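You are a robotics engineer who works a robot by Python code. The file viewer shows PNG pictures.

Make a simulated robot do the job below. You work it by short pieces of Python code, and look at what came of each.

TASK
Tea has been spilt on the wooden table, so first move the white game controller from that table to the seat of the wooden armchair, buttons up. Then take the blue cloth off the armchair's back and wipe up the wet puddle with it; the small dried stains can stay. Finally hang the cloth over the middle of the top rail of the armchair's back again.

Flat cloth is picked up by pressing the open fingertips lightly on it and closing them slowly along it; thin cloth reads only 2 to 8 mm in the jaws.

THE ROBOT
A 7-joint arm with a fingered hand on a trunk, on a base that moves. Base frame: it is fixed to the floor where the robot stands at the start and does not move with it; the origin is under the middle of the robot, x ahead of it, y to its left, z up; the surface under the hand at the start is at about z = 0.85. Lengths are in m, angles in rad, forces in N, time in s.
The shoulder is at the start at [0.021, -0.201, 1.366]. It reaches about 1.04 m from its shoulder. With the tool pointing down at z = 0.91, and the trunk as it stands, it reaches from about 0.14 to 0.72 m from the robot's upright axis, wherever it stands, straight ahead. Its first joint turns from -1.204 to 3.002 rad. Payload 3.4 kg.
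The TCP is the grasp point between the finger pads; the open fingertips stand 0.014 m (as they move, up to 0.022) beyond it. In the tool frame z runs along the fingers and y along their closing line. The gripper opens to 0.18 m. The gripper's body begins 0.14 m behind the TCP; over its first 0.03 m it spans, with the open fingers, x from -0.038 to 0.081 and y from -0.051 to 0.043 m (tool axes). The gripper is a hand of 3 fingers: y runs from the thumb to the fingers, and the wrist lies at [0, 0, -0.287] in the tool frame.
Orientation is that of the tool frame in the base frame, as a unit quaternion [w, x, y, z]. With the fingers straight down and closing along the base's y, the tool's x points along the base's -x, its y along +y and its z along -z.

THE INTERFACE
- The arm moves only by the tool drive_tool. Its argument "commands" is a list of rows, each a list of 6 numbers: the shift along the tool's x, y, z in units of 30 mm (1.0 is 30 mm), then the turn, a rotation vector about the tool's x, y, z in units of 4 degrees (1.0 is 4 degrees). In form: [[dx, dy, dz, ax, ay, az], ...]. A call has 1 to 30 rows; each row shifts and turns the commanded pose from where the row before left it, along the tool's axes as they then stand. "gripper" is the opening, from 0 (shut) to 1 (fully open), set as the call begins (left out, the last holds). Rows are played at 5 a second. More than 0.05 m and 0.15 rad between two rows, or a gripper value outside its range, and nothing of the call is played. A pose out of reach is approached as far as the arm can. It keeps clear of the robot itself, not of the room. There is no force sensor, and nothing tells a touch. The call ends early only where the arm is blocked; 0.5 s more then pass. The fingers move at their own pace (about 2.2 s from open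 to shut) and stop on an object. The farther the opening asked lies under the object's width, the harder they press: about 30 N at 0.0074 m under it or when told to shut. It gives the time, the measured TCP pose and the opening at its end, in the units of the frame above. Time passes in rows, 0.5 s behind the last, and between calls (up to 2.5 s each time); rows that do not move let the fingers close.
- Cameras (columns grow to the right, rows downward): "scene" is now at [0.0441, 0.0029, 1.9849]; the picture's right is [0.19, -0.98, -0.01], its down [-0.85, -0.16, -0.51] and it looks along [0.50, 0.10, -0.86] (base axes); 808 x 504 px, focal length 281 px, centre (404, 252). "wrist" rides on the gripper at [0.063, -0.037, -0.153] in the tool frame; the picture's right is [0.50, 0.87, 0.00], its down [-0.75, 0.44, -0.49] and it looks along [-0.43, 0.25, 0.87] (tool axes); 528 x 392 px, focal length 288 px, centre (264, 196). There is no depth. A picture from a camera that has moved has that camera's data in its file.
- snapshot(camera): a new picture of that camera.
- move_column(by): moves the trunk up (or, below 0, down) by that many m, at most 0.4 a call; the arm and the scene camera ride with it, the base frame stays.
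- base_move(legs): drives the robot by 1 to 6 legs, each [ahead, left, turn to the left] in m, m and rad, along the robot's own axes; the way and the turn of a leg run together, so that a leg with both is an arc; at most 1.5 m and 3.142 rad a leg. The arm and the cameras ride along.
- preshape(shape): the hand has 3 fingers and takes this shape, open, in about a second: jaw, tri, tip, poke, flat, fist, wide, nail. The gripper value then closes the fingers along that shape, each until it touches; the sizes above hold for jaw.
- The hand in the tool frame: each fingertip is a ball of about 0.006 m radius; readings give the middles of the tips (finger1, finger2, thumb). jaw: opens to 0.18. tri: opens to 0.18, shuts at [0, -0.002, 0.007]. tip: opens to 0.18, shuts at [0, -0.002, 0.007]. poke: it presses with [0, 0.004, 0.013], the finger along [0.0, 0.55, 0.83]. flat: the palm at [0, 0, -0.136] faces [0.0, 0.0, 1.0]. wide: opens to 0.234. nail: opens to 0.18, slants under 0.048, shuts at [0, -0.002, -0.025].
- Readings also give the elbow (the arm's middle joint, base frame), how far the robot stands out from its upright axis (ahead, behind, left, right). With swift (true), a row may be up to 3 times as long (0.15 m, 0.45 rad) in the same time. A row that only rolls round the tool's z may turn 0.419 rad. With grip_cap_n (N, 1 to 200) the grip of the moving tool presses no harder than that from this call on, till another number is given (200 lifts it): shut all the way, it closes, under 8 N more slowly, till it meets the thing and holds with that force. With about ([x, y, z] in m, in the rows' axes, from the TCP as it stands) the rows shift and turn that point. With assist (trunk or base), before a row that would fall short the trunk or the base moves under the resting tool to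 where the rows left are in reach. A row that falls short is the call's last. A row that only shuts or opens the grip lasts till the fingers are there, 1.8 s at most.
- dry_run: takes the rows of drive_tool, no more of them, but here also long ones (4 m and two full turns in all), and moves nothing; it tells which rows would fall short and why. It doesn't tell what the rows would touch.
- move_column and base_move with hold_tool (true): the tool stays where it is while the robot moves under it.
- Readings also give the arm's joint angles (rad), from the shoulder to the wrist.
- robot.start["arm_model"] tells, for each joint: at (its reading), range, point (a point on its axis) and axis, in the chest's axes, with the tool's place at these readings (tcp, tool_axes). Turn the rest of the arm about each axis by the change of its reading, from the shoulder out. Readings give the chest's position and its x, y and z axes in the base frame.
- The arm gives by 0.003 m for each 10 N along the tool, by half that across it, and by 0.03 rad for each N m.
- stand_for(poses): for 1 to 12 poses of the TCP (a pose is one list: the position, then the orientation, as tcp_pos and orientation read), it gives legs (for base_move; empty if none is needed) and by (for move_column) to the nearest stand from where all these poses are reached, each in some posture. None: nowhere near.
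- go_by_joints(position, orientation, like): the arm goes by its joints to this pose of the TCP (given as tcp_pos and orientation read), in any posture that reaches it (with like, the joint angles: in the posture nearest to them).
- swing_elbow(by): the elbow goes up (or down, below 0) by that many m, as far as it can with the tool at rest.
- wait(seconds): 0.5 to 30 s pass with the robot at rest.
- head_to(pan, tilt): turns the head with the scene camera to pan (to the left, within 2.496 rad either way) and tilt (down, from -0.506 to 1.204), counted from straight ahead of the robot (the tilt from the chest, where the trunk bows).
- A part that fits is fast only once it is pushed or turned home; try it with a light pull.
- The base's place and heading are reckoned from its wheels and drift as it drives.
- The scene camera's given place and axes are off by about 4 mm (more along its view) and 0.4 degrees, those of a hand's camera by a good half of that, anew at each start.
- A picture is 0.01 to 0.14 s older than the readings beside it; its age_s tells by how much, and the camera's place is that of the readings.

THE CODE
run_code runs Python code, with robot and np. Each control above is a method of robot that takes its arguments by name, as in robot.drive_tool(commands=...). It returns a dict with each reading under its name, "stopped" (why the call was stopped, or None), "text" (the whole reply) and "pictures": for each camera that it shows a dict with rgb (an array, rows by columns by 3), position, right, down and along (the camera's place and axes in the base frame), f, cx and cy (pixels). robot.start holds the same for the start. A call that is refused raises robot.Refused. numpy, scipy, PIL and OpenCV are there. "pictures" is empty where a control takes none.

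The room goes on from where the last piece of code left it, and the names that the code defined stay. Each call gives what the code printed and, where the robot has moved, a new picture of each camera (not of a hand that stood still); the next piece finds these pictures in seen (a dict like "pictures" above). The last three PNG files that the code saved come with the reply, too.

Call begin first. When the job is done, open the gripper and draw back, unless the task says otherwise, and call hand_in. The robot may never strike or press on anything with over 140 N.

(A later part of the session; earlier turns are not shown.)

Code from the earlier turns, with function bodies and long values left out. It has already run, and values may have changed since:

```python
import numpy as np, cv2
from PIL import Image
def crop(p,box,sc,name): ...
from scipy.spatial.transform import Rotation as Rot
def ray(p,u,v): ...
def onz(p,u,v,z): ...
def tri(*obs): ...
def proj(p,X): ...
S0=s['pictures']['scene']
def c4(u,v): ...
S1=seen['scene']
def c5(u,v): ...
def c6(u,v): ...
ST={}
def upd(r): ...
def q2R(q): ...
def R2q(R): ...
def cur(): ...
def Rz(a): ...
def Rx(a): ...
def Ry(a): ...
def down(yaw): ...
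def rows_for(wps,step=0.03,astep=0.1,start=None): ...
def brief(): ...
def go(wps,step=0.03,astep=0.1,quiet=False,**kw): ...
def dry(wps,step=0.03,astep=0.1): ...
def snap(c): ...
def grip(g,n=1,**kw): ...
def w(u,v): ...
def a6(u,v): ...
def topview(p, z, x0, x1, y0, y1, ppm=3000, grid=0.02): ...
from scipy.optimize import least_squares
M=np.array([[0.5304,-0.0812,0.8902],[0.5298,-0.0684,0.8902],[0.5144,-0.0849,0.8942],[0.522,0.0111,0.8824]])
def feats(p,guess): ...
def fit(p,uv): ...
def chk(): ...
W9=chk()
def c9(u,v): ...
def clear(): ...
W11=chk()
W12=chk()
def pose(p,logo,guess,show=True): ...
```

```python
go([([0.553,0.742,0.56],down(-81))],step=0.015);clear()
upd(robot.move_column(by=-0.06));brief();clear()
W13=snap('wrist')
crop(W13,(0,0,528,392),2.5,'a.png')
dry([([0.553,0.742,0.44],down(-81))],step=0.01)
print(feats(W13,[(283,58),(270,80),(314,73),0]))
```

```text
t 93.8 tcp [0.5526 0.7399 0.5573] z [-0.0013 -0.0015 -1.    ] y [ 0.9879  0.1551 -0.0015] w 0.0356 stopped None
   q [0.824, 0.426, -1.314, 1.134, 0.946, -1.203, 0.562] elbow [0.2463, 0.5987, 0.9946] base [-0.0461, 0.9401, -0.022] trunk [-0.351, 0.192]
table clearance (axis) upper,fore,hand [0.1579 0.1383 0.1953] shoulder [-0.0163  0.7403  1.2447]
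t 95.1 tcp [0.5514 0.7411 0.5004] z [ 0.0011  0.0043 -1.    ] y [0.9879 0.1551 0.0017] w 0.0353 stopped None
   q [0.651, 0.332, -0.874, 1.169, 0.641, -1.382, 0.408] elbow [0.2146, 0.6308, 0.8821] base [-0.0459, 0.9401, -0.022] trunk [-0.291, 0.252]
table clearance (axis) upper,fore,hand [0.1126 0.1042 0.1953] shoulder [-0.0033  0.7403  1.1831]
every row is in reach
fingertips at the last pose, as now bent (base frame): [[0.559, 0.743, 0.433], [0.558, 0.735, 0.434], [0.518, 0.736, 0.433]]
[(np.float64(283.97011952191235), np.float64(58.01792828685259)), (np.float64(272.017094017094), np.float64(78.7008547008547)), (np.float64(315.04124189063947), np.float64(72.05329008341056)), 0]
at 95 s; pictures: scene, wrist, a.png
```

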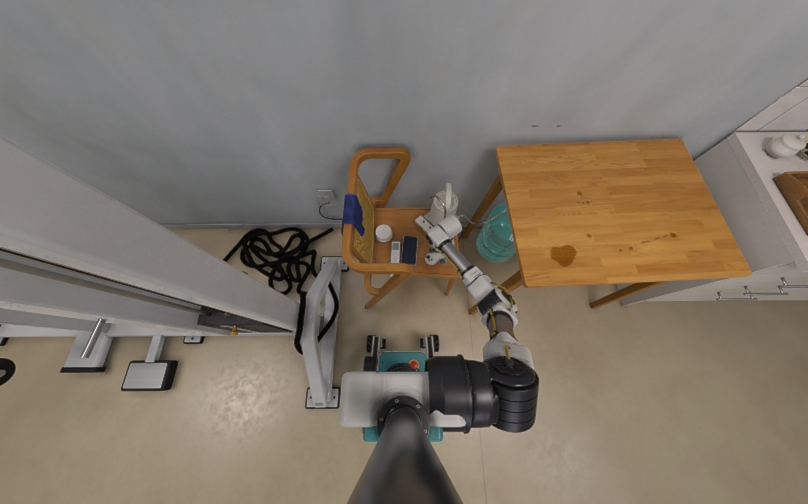

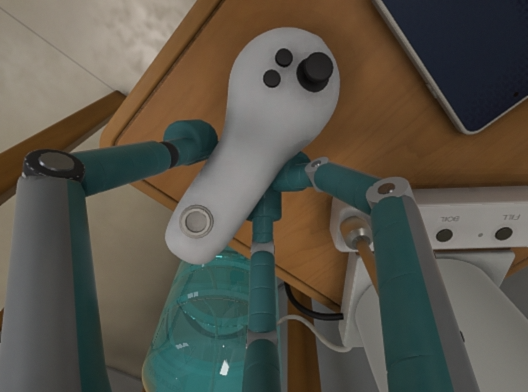

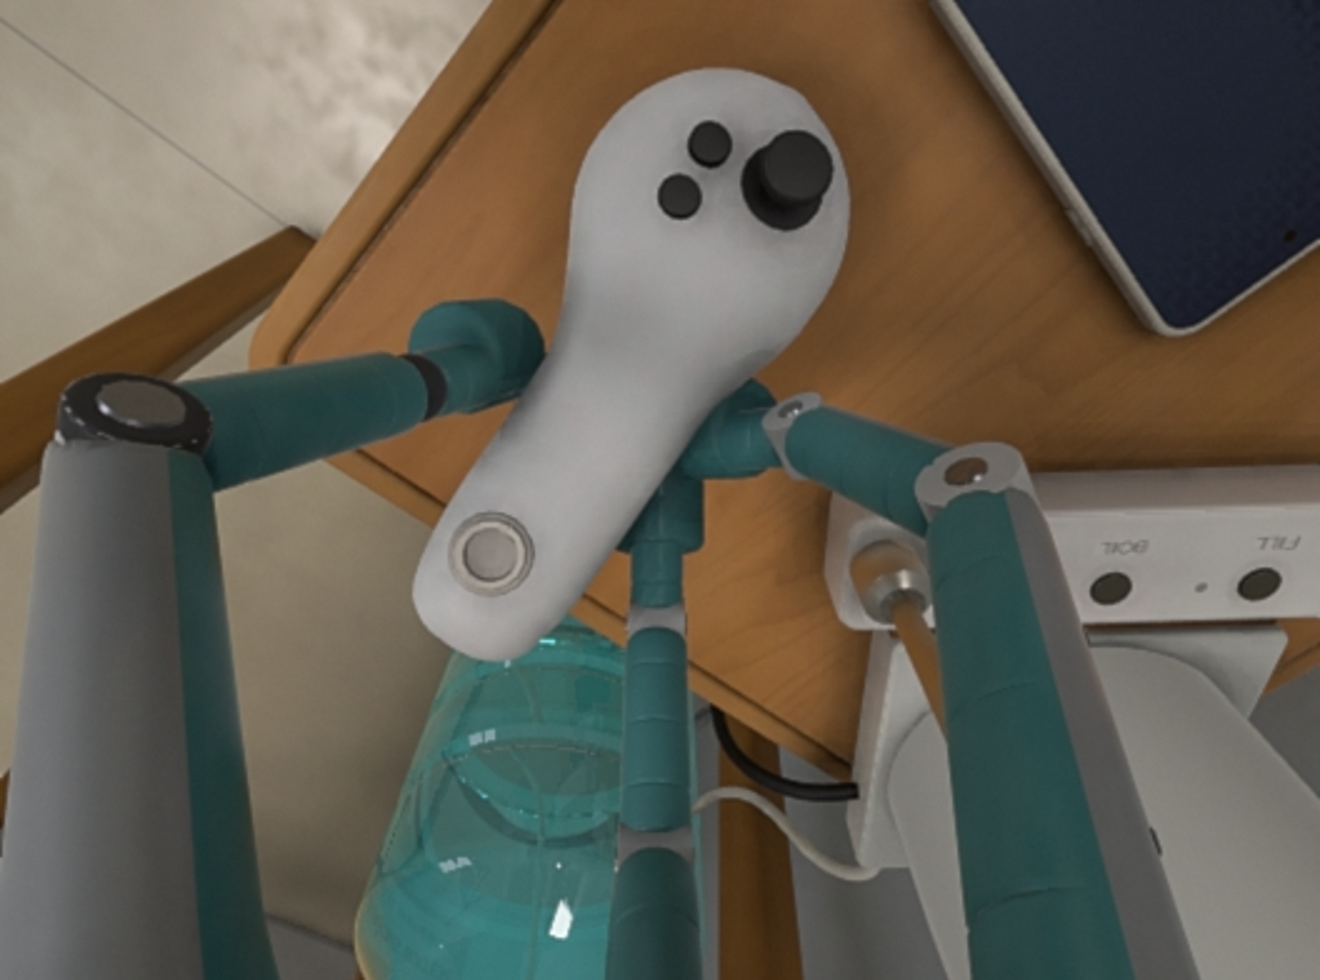

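```python
print('phoneB',*tri((W12,*w(1030,318)),(W13,*w(1172,336))))
print('FILL',*tri((W12,*w(1092,491)),(W13,*w(1259,584))))
G=[(284,58),(272,78.7),(315,72)]
ims=[]
for z in (0.485,0.477,0.469):
    go([([0.553,0.742,z],down(-81))],step=0.005);clear()
    p=snap('wrist');G=feats(p,list(G)+[0])[:3];print(np.array(G).ravel());ims.append(p['rgb'][:300,120:420])
Image.fromarray(np.hstack(ims)).resize((1800,600),Image.BICUBIC).save('a.png')
```

```text
phoneB [0.6767 0.8451 0.432 ] [0.0008 0.0008]
FILL [0.7484 0.8104 0.4641] [0. 0.]
t 96.3 tcp [0.5548 0.7418 0.4854] z [ 0.0004 -0.0056 -1.    ] y [ 0.9879  0.1551 -0.0004] w 0.0353 stopped None
   q [0.66, 0.304, -0.888, 1.1, 0.63, -1.342, 0.396] elbow [0.2157, 0.6387, 0.8792] base [-0.0462, 0.9401, -0.022] trunk [-0.291, 0.252]
table clearance (axis) upper,fore,hand [0.1173 0.1101 0.2003] shoulder [-0.0029  0.7405  1.1831]
[283.5     57.3097 272.3312  77.3528 315.8278  69.9772]
t 97.2 tcp [0.5518 0.7428 0.4751] z [-0.0002  0.0028 -1.    ] y [0.9883 0.1523 0.0002] w 0.0353 stopped None
   q [0.654, 0.3, -0.888, 1.077, 0.635, -1.318, 0.384] elbow [0.2116, 0.6416, 0.8803] base [-0.0461, 0.9401, -0.022] trunk [-0.291, 0.252]
table clearance (axis) upper,fore,hand [0.1222 0.1134 0.2006] shoulder [-0.0029  0.7406  1.1832]
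[283.5366  57.2154 272.2783  77.4043 315.9917  70.0206]
t 98.0 tcp [0.5528 0.7414 0.4702] z [-0.0011 -0.0043 -1.    ] y [ 0.9863  0.1649 -0.0018] w 0.0353 stopped None
   q [0.661, 0.288, -0.897, 1.042, 0.634, -1.302, 0.37] elbow [0.2182, 0.6481, 0.883] base [-0.0461, 0.9401, -0.022] trunk [-0.291, 0.252]
table clearance (axis) upper,fore,hand [0.1247 0.1178 0.2022] shoulder [-0.003   0.7406  1.1832]
[284.1786  57.3893 271.5039  79.9015 316.4677  71.9715]
at 98 s; pictures: scene, wrist, a.png
```

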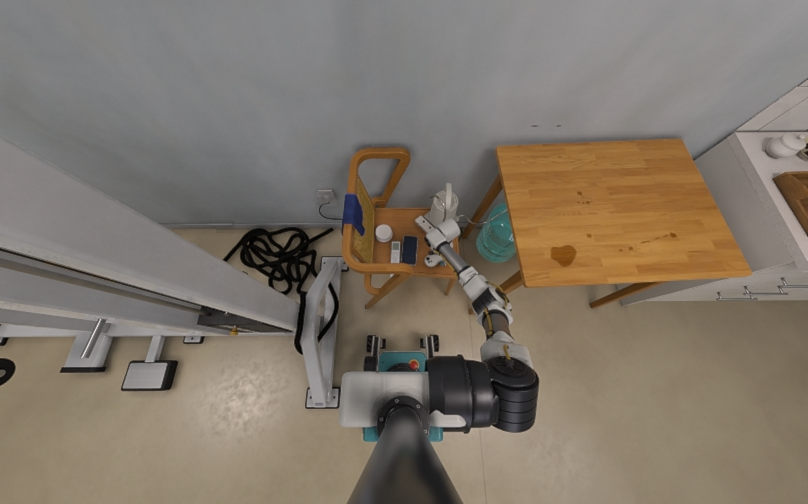

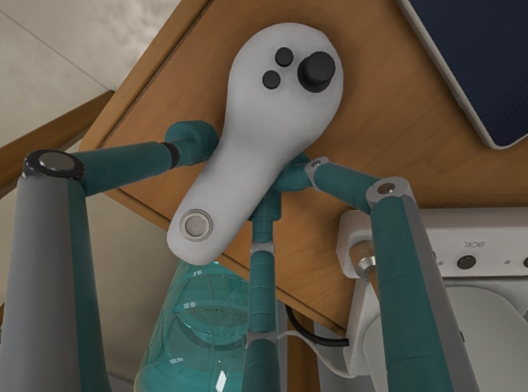

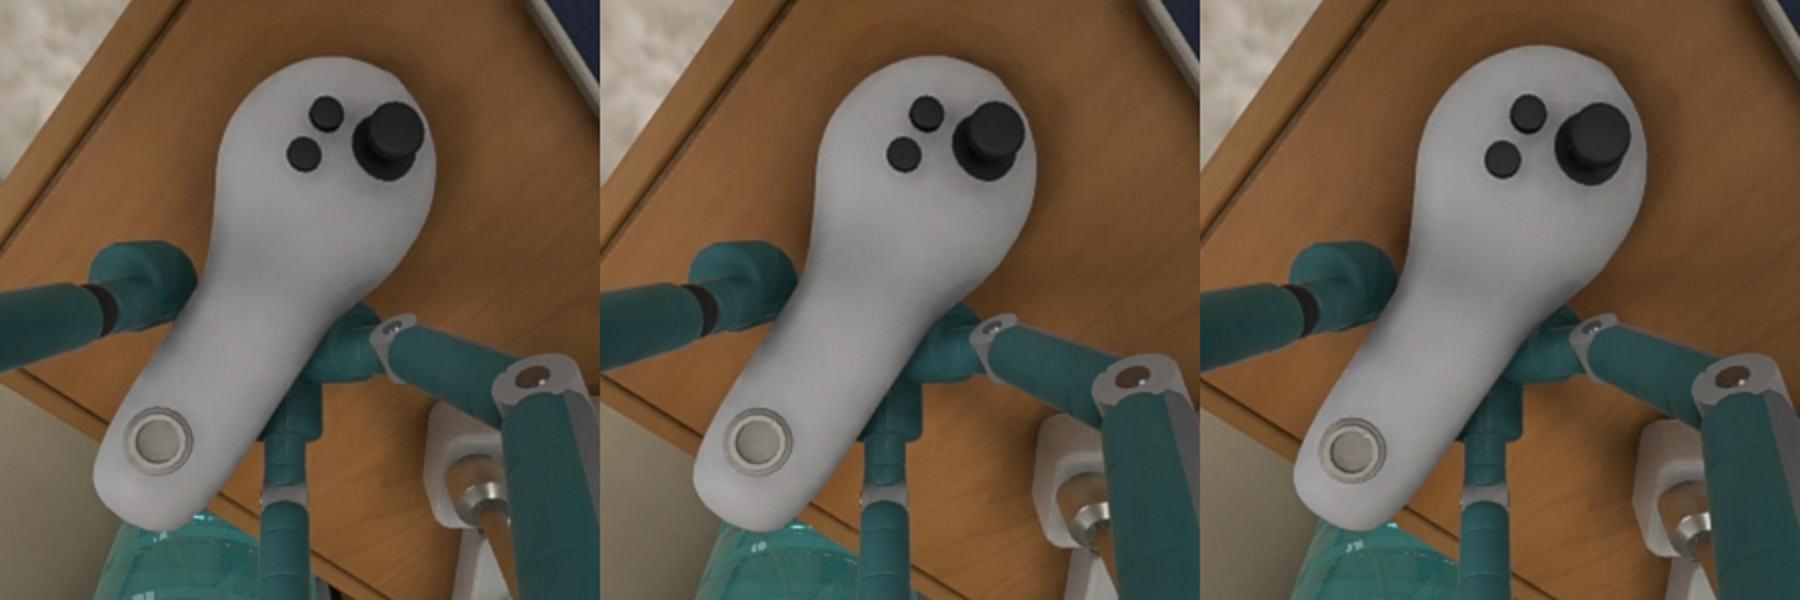

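```python
ims=[]
for z in (0.461,0.454):
    go([([0.553,0.742,z],down(-81))],step=0.004);clear()
    p=snap('wrist');G=feats(p,list(G)+[0])[:3];print(np.array(G).ravel());ims.append(p['rgb'][:300,120:420])
Image.fromarray(np.hstack(ims)).resize((1800,900),Image.BICUBIC).save('a.png')
```

```text
t 99.3 tcp [0.5526 0.7414 0.4591] z [-0.0043  0.0011 -1.    ] y [ 0.9879  0.1551 -0.0041] w 0.0337 stopped None
   q [0.667, 0.269, -0.899, 0.995, 0.639, -1.274, 0.361] elbow [0.2223, 0.6562, 0.8777] base [-0.0461, 0.9401, -0.022] trunk [-0.291, 0.252]
table clearance (axis) upper,fore,hand [0.1283 0.1231 0.2034] shoulder [-0.0031  0.7406  1.1832]
[281.4754  60.0077 266.7762  85.5944 315.3452  76.7197]
t 100.4 tcp [0.5532 0.7427 0.4557] z [ 0.0039  0.0046 -1.    ] y [0.9879 0.1551 0.0046] w 0.0337 stopped None
   q [0.667, 0.264, -0.901, 0.977, 0.635, -1.253, 0.358] elbow [0.2188, 0.6597, 0.8793] base [-0.0461, 0.9401, -0.022] trunk [-0.291, 0.252]
table clearance (axis) upper,fore,hand [0.1333 0.1269 0.2046] shoulder [-0.0031  0.7406  1.1832]
[278.5957  62.4043 263.1981  89.2695 313.2524  80.1524]
at 100 s; pictures: scene, wrist, a.png
```

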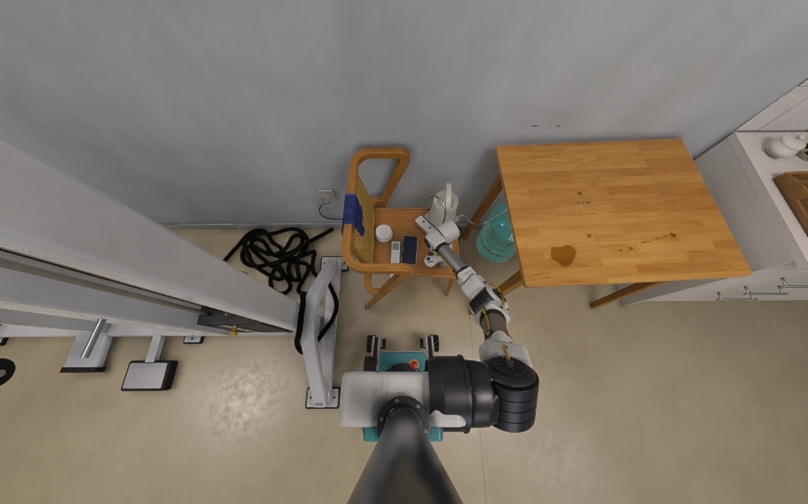

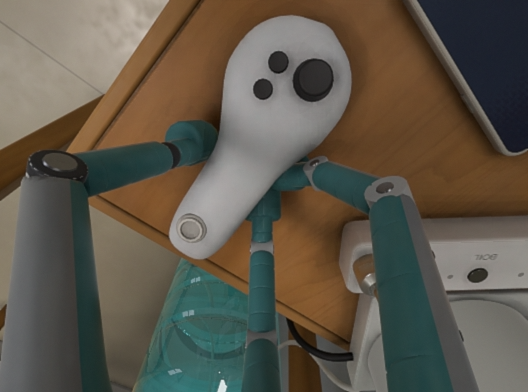

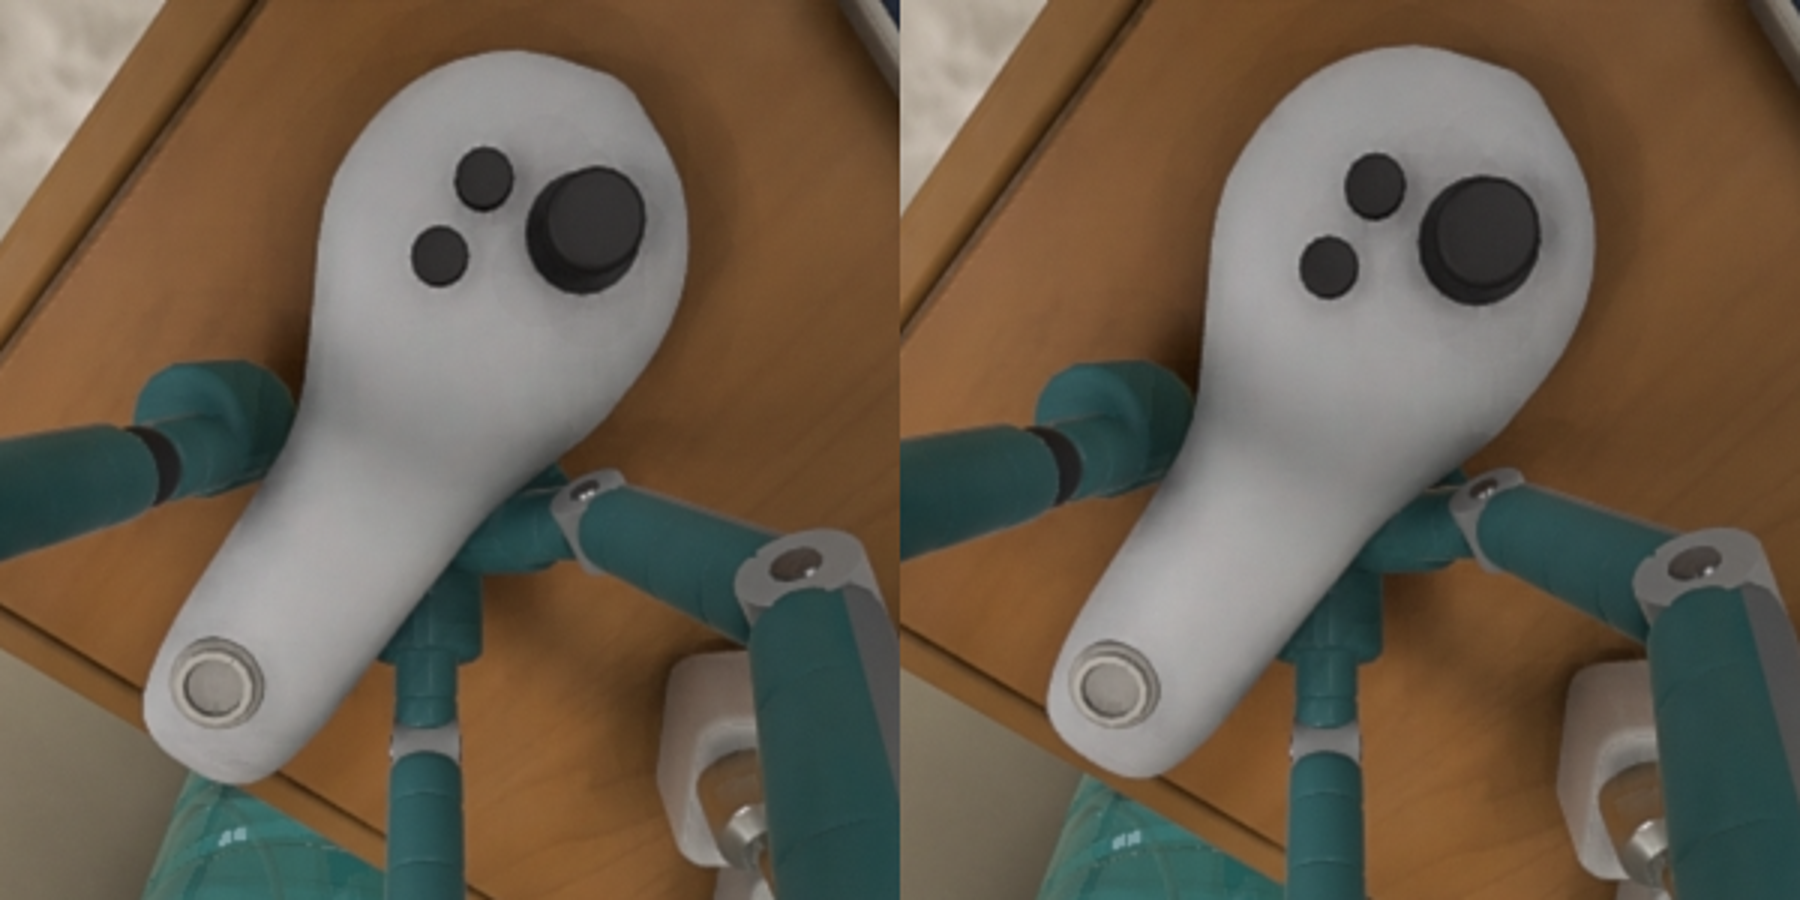

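```python
pose(p,(120+213/3,688/3),list(G))
go([([0.553,0.742,0.448],down(-81))],step=0.004);clear()
p=snap('wrist');G=feats(p,list(G)+[0])[:3];print(np.array(G).ravel())
crop(p,(120,0,420,300),3,'a.png')
```

```text
rot [-13.955    8.6051   3.4708] res 1.8470988857562674 
 [[-0.0321  0.0521  0.0138]
 [-0.0305  0.0397  0.0167]
 [-0.016   0.0573  0.0142]
 [-0.0177 -0.0389  0.0267]]
t 101.5 tcp [0.553  0.7415 0.4488] z [ 0.003  -0.0026 -1.    ] y [0.9883 0.1523 0.0026] w 0.0309 stopped None
   q [0.672, 0.25, -0.909, 0.937, 0.632, -1.234, 0.351] elbow [0.2223, 0.662, 0.8782] base [-0.0461, 0.9401, -0.022] trunk [-0.291, 0.252]
table clearance (axis) upper,fore,hand [0.1335 0.1282 0.2074] shoulder [-0.0031  0.7407  1.1832]
[278.5927  62.0282 251.4505  86.5    303.6524  72.9988]
at 101 s; pictures: scene, wrist, a.png
```

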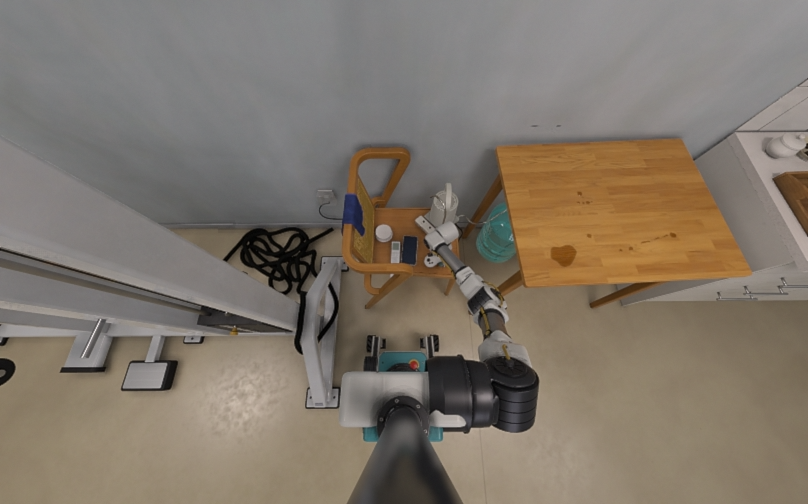

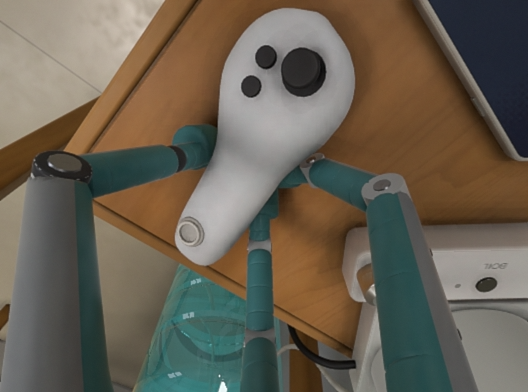

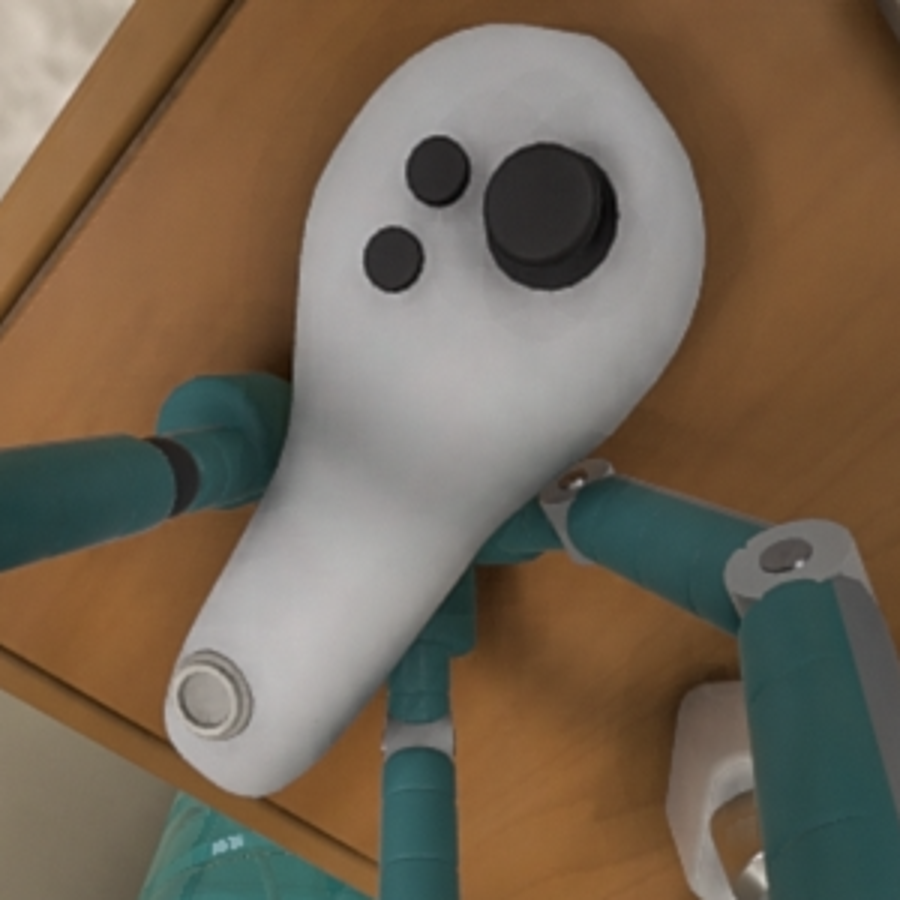

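```python
ims=[]
for g in (0.2,0.27,0.36,0.48):
    grip(g,n=2);ims.append(snap('wrist')['rgb'][:300,120:420])
Image.fromarray(np.hstack(ims)).resize((1800,450),Image.BICUBIC).save('a.png')
```

```text
t 103.0 tcp [0.5531 0.7415 0.4486] z [ 0.0017 -0.0041 -1.    ] y [0.9883 0.1523 0.0011] w 0.0322 stopped None
   q [0.67, 0.248, -0.909, 0.937, 0.632, -1.232, 0.353] elbow [0.2223, 0.662, 0.8782] base [-0.0461, 0.9401, -0.022] trunk [-0.291, 0.252]
   tips [[0.0131, 0.0103, 0.0046], [-0.0156, 0.0133, 0.0049], [-0.0002, -0.0206, 0.0067]]
t 104.2 tcp [0.5532 0.7416 0.449 ] z [ 0.0017 -0.0041 -1.    ] y [0.9883 0.1523 0.0011] w 0.0487 stopped None
   q [0.672, 0.248, -0.909, 0.939, 0.632, -1.234, 0.353] elbow [0.2223, 0.662, 0.8782] base [-0.0461, 0.9401, -0.022] trunk [-0.291, 0.252]
   tips [[0.0267, 0.0152, 0.007], [-0.0271, 0.0145, 0.0067], [-0.0007, -0.0311, 0.0075]]
t 105.1 tcp [0.5531 0.7414 0.4488] z [ 0.0017 -0.0041 -1.    ] y [0.9883 0.1523 0.0011] w 0.0643 stopped None
   q [0.672, 0.248, -0.909, 0.937, 0.632, -1.234, 0.353] elbow [0.2223, 0.662, 0.8782] base [-0.0461, 0.9401, -0.022] trunk [-0.291, 0.252]
   tips [[0.0325, 0.0196, 0.0074], [-0.033, 0.0193, 0.0063], [0.0002, -0.0388, 0.0072]]
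t 106.1 tcp [0.5531 0.7417 0.4489] z [ 0.0017 -0.0041 -1.    ] y [0.9883 0.1523 0.0011] w 0.0866 stopped None
   q [0.672, 0.248, -0.909, 0.939, 0.632, -1.234, 0.353] elbow [0.2223, 0.662, 0.8782] base [-0.0461, 0.9401, -0.022] trunk [-0.291, 0.252]
   tips [[0.0432, 0.0249, 0.0069], [-0.0429, 0.025, 0.0074], [0.0007, -0.0501, 0.0074]]
at 106 s; pictures: scene, wrist, a.png
```

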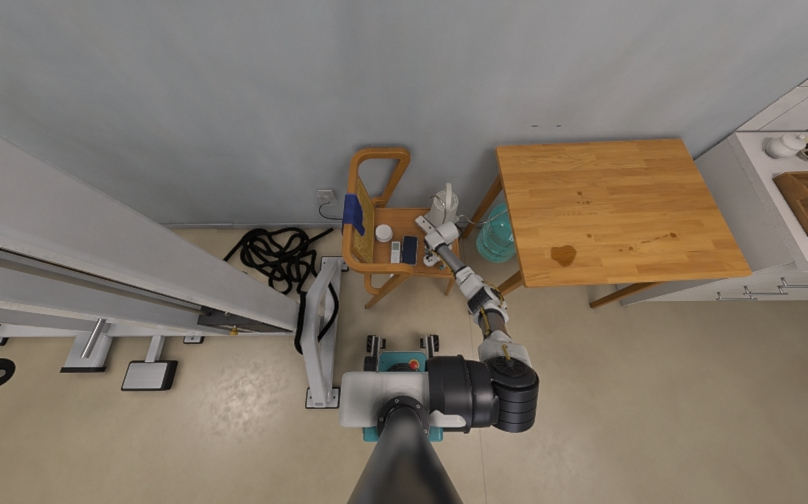

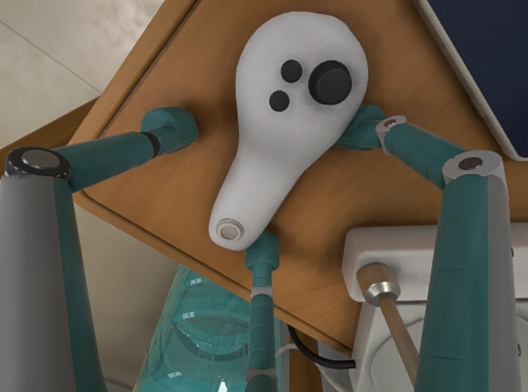

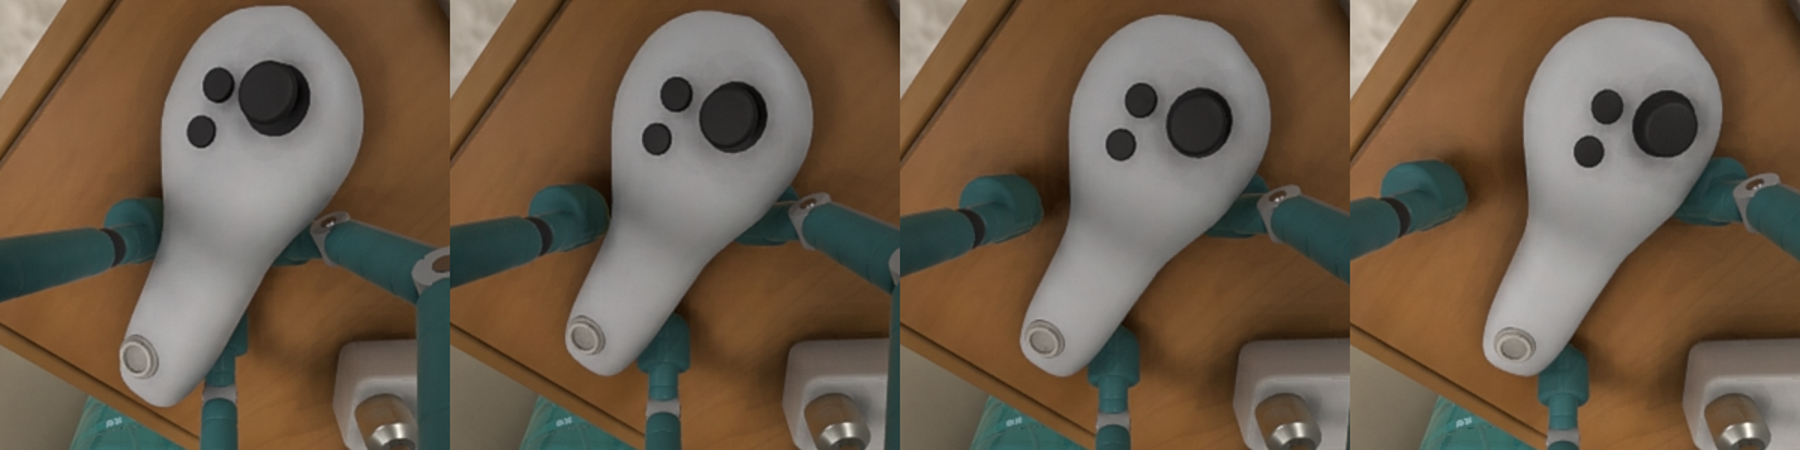

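```python
grip(0.62,n=2);a=snap('wrist')
go([([0.561,0.744,0.449],down(-81))],step=0.003)
upd(robot.wait(seconds=1));b=snap('wrist')
Image.fromarray(np.hstack([a['rgb'],b['rgb']])).resize((2112,784),Image.BICUBIC).save('a.png')
```

```text
t 107.1 tcp [0.5531 0.7415 0.4489] z [ 0.0017 -0.0041 -1.    ] y [0.9883 0.1523 0.0011] w 0.1118 stopped None
   q [0.672, 0.25, -0.909, 0.939, 0.632, -1.234, 0.353] elbow [0.2223, 0.662, 0.8782] base [-0.0461, 0.9401, -0.022] trunk [-0.291, 0.252]
   tips [[0.0533, 0.0308, 0.0068], [-0.0524, 0.0301, 0.0067], [-0.0002, -0.0623, 0.0076]]
t 108.1 tcp [0.561  0.7441 0.4471] z [ 0.0018 -0.0041 -1.    ] y [0.9868 0.1622 0.0011] w 0.1118 stopped None
   q [0.695, 0.227, -0.915, 0.885, 0.644, -1.218, 0.326] elbow [0.2284, 0.67, 0.8784] base [-0.0461, 0.9401, -0.022] trunk [-0.291, 0.252]
at 109 s; pictures: scene, wrist
```

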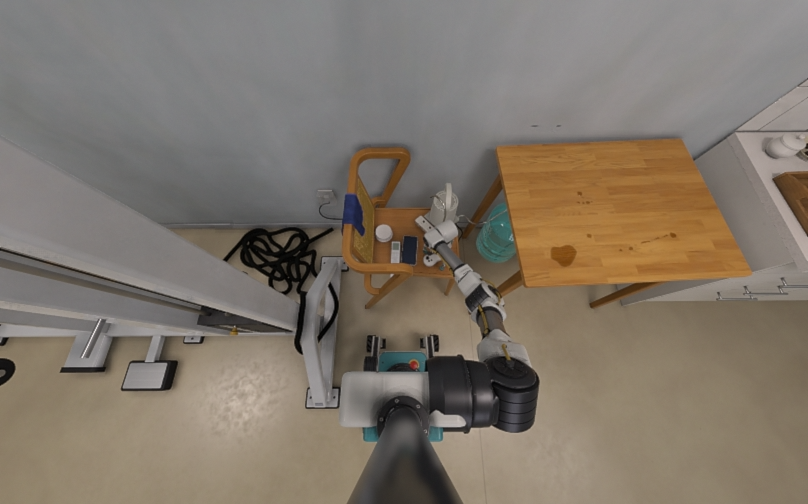

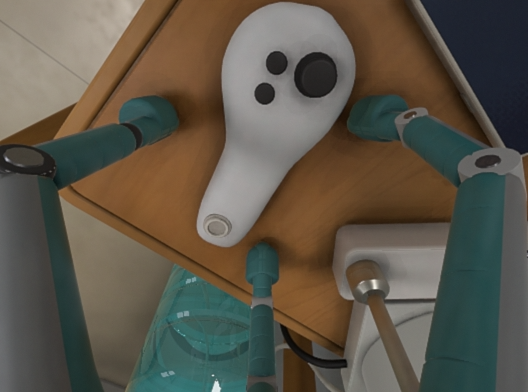

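```python
go([([0.563,0.746,0.49],down(-81))],step=0.008);clear()
a=snap('wrist')
go([([0.545,0.75,0.51],down(-81))],step=0.01);clear()
upd(robot.move_column(by=0.18));brief();clear()
b=snap('wrist')
Image.fromarray(np.hstack([a['rgb'],b['rgb']])).resize((2112,784),Image.BICUBIC).save('c.png')
Image.fromarray(topview(b,0.44,0.42,0.75,0.6,1.0,2000,0.05)).save('b.png')
```

```text
t 110.8 tcp [0.5626 0.7457 0.4893] z [ 0.0002 -0.0028 -1.    ] y [ 0.9883  0.1523 -0.0002] w 0.1119 stopped None
   q [0.675, 0.286, -0.876, 1.075, 0.63, -1.349, 0.382] elbow [0.2236, 0.6476, 0.8855] base [-0.0461, 0.9401, -0.022] trunk [-0.291, 0.252]
table clearance (axis) upper,fore,hand [0.1223 0.1174 0.2029] shoulder [-0.0031  0.7407  1.1832]
t 112.0 tcp [0.5456 0.7505 0.5115] z [-0.0004  0.0056 -1.    ] y [0.9879 0.1551 0.0004] w 0.1119 stopped None
   q [0.627, 0.337, -0.85, 1.237, 0.623, -1.426, 0.428] elbow [0.2026, 0.6253, 0.8744] base [-0.0461, 0.9401, -0.022] trunk [-0.291, 0.252]
table clearance (axis) upper,fore,hand [0.1142 0.1028 0.2039] shoulder [-0.0031  0.7406  1.1832]
t 115.0 tcp [0.5453 0.7498 0.6907] z [-0.002   0.0069 -1.    ] y [ 0.9883  0.1523 -0.0009] w 0.1119 stopped None
   q [0.548, 0.187, -0.637, 1.07, 0.459, -1.447, 0.265] elbow [0.1914, 0.6836, 1.0542] base [-0.0461, 0.9401, -0.022] trunk [-0.471, 0.072]
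table clearance (axis) upper,fore,hand [0.2622 0.2374 0.2037] shoulder [-0.0266  0.7399  1.365 ]
at 115 s; pictures: scene, wrist, b.png
```

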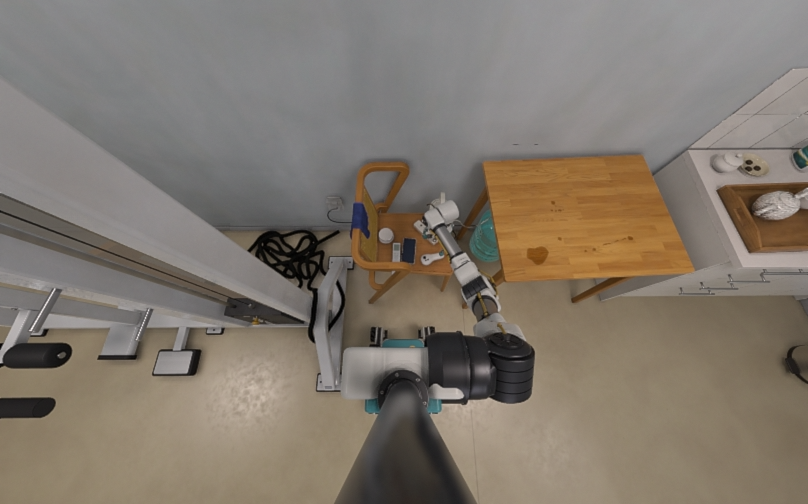

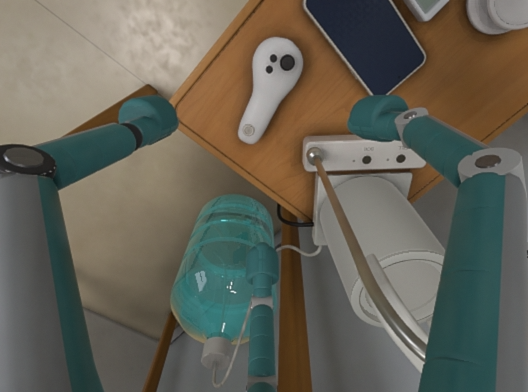

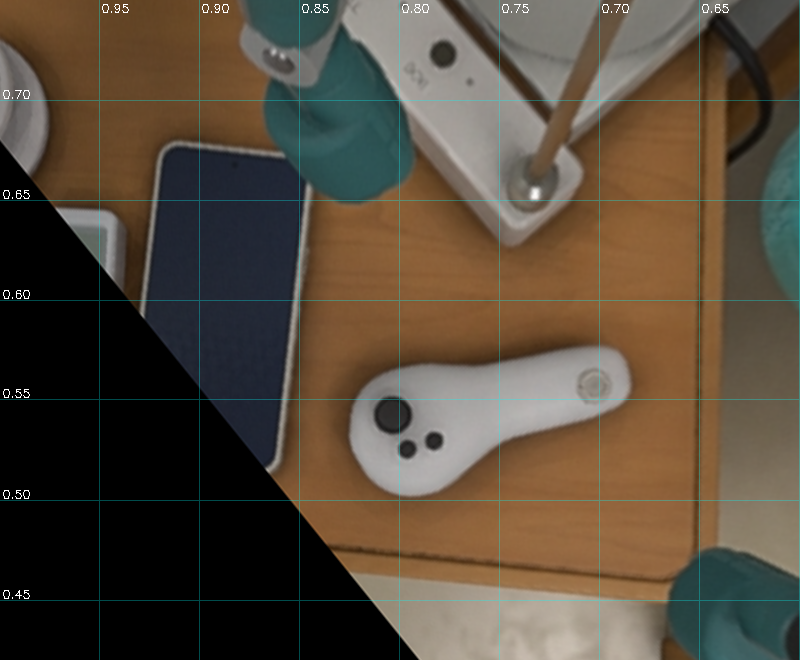

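```python
go([([0.53,0.75,0.80],down(-81)),([0.52,0.80,0.98],down(-81))],step=0.03,gripper=0.62);clear()
go([([0.52,1.0,0.98],down(-30))],gripper=1.0)
C1=snap('wrist')
dry([([0.55,1.2,0.98],down(-60))])
dry([([0.55,1.25,0.98],down(-60))])
dry([([0.55,1.3,0.98],down(-90))])
crop(C1,(0,0,528,392),2.5,'a.png')
```

```text
t 117.7 tcp [0.5197 0.8006 0.98  ] z [ 0.0002 -0.0028 -1.    ] y [ 0.9866  0.1634 -0.0002] w 0.1119 stopped None
   q [0.815, 0.424, -0.81, 1.806, 0.92, -2.023, 0.773] elbow [0.2487, 0.5958, 1.1302] base [-0.0461, 0.9401, -0.022] trunk [-0.471, 0.072]
table clearance (axis) upper,fore,hand [0.2865 0.2865 0.2868] shoulder [-0.0261  0.7396  1.3639]
t 120.0 tcp [0.5198 1.0003 0.9796] z [ 0.  0. -1.] y [0.5041 0.8637 0.    ] w 0.1799 stopped None
   q [1.168, 0.188, -1.311, 1.592, 1.164, -1.745, 0.253] elbow [0.3262, 0.6873, 1.2175] base [-0.0461, 0.9402, -0.022] trunk [-0.471, 0.072]
would fall short: row 7 (row 7: joint 2 at its end (1 is at the shoulder); short by 0.006 m and 0.017 rad; the last pose is in reach with the trunk moved by -0.05 m; with assist the robot looks for a place from which the rows are in reach)
fingertips at the last pose, as now bent (base frame): [[0.549, 1.296, 0.973], [0.633, 1.153, 0.973], [0.466, 1.152, 0.973]]
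would fall short: row 8, 9 (row 8: joint 2 at its end (1 is at the shoulder); short by 0.024 m and 0.052 rad; no clear posture reaches the last pose from here; it does with the base 0.071 m ahead and 0.071 to the left; it does with the tool turned by [0.506, -0.14, 0.0] rad about the base axes; with assist the robot looks for a place from which the rows are in reach)
fingertips at the last pose, as now bent (base frame): [[0.549, 1.346, 0.972], [0.633, 1.203, 0.972], [0.466, 1.202, 0.972]]
would fall short: row 8, 9, 10, 11 (row 8: joint 2 at its end (1 is at the shoulder); short by 0.017 m and 0.052 rad; no clear posture reaches the last pose from here; it does with the base 0.071 m ahead and 0.071 to the left and the trunk moved by -0.15; it does with the tool turned by [0.367, -0.367, 0.0] rad about the base axes; with assist the robot looks for a place from which the rows are in reach)
fingertips at the last pose, as now bent (base frame): [[0.597, 1.384, 0.972], [0.597, 1.218, 0.972], [0.453, 1.3, 0.972]]
at 120 s; pictures: scene, wrist, a.png
```

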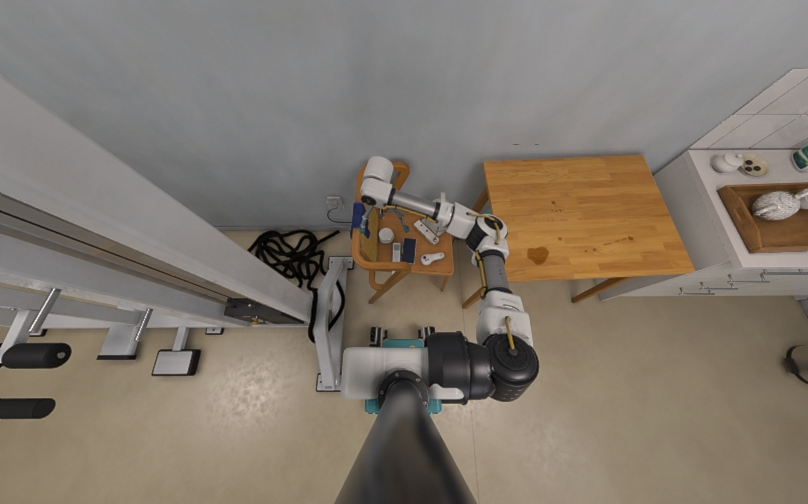

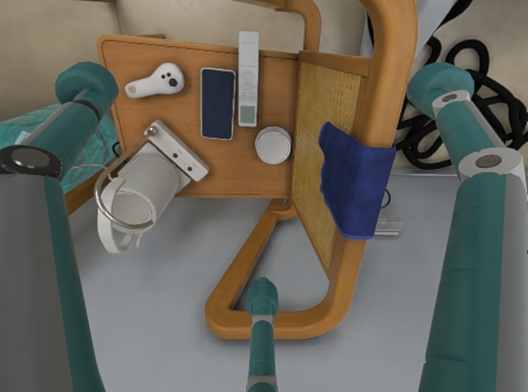

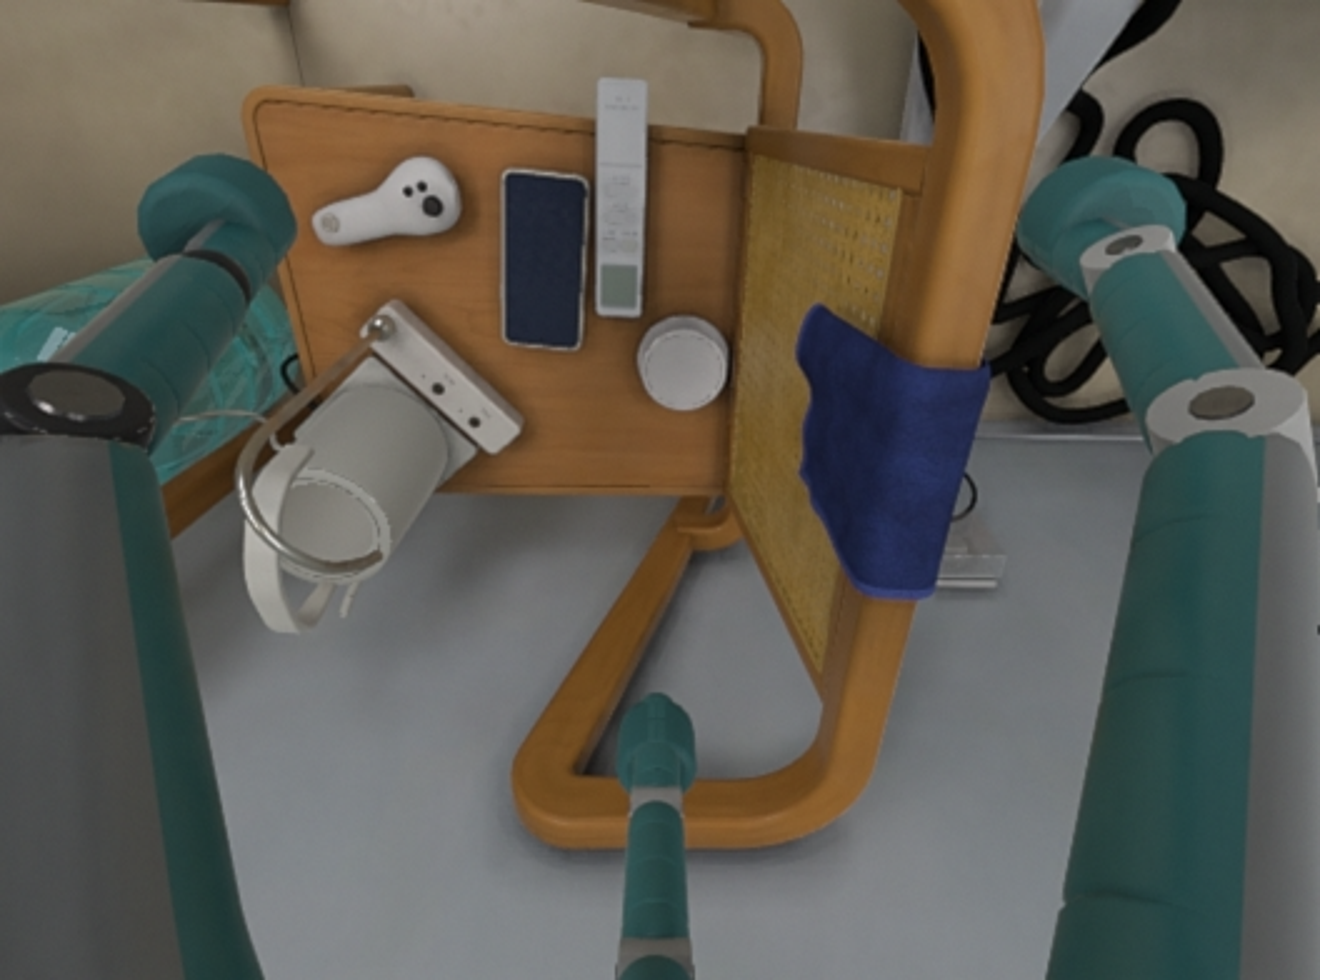

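```python
S=seen['scene']
# upright's edges: two rays give a vertical plane each
for nm,p,pts in (('S',S,[(312,296),(150,170),(0,72)]),('S',S,[(240,296),(100,236),(0,200)]),('S0',S0,[(150,310),(0,240)]),('S1',S1,[(310,232),(215,0)])):
    print(nm,[np.round(onz(p,u,v,z),2).tolist() for (u,v) in pts[:1] for z in (0.1,0.4)],[np.round(onz(p,u,v,1.2),2).tolist() for (u,v) in pts[1:]])
upd(robot.base_move(legs=[[0.03,-0.02,0.35]]));brief()
upd(robot.head_to(pan=0.0,tilt=1.15))
C2=snap('wrist');SC=snap('scene')
crop(C2,(0,0,528,392),2.5,'a.png');crop(SC,(280,130,560,400),4,'b.png')
```

```text
S [[0.41, 1.55, 0.1], [0.34, 1.45, 0.4]] [[0.6, 1.77, 1.2], [1.07, 2.5, 1.2]]
S [[0.41, 2.04, 0.1], [0.35, 1.86, 0.4]] [[0.36, 1.85, 1.2], [0.49, 2.21, 1.2]]
S0 [[0.35, 1.87, 0.1], [0.3, 1.58, 0.4]] [[0.3, 1.43, 1.2]]
S1 [[0.35, 1.8, 0.1], [0.3, 1.52, 0.4]] [[0.82, 4.03, 1.2]]
t 121.8 tcp [0.4969 1.1768 0.9781] z [ 0.0002  0.002  -1.    ] y [0.1753 0.9845 0.002 ] w 0.1799 stopped None
   q [1.166, 0.188, -1.311, 1.592, 1.164, -1.744, 0.253] elbow [0.4229, 0.8179, 1.2218] base [-0.0129, 0.9238, 0.335] trunk [-0.47, 0.073]
at 123 s; pictures: scene, wrist, a.png, b.png
```

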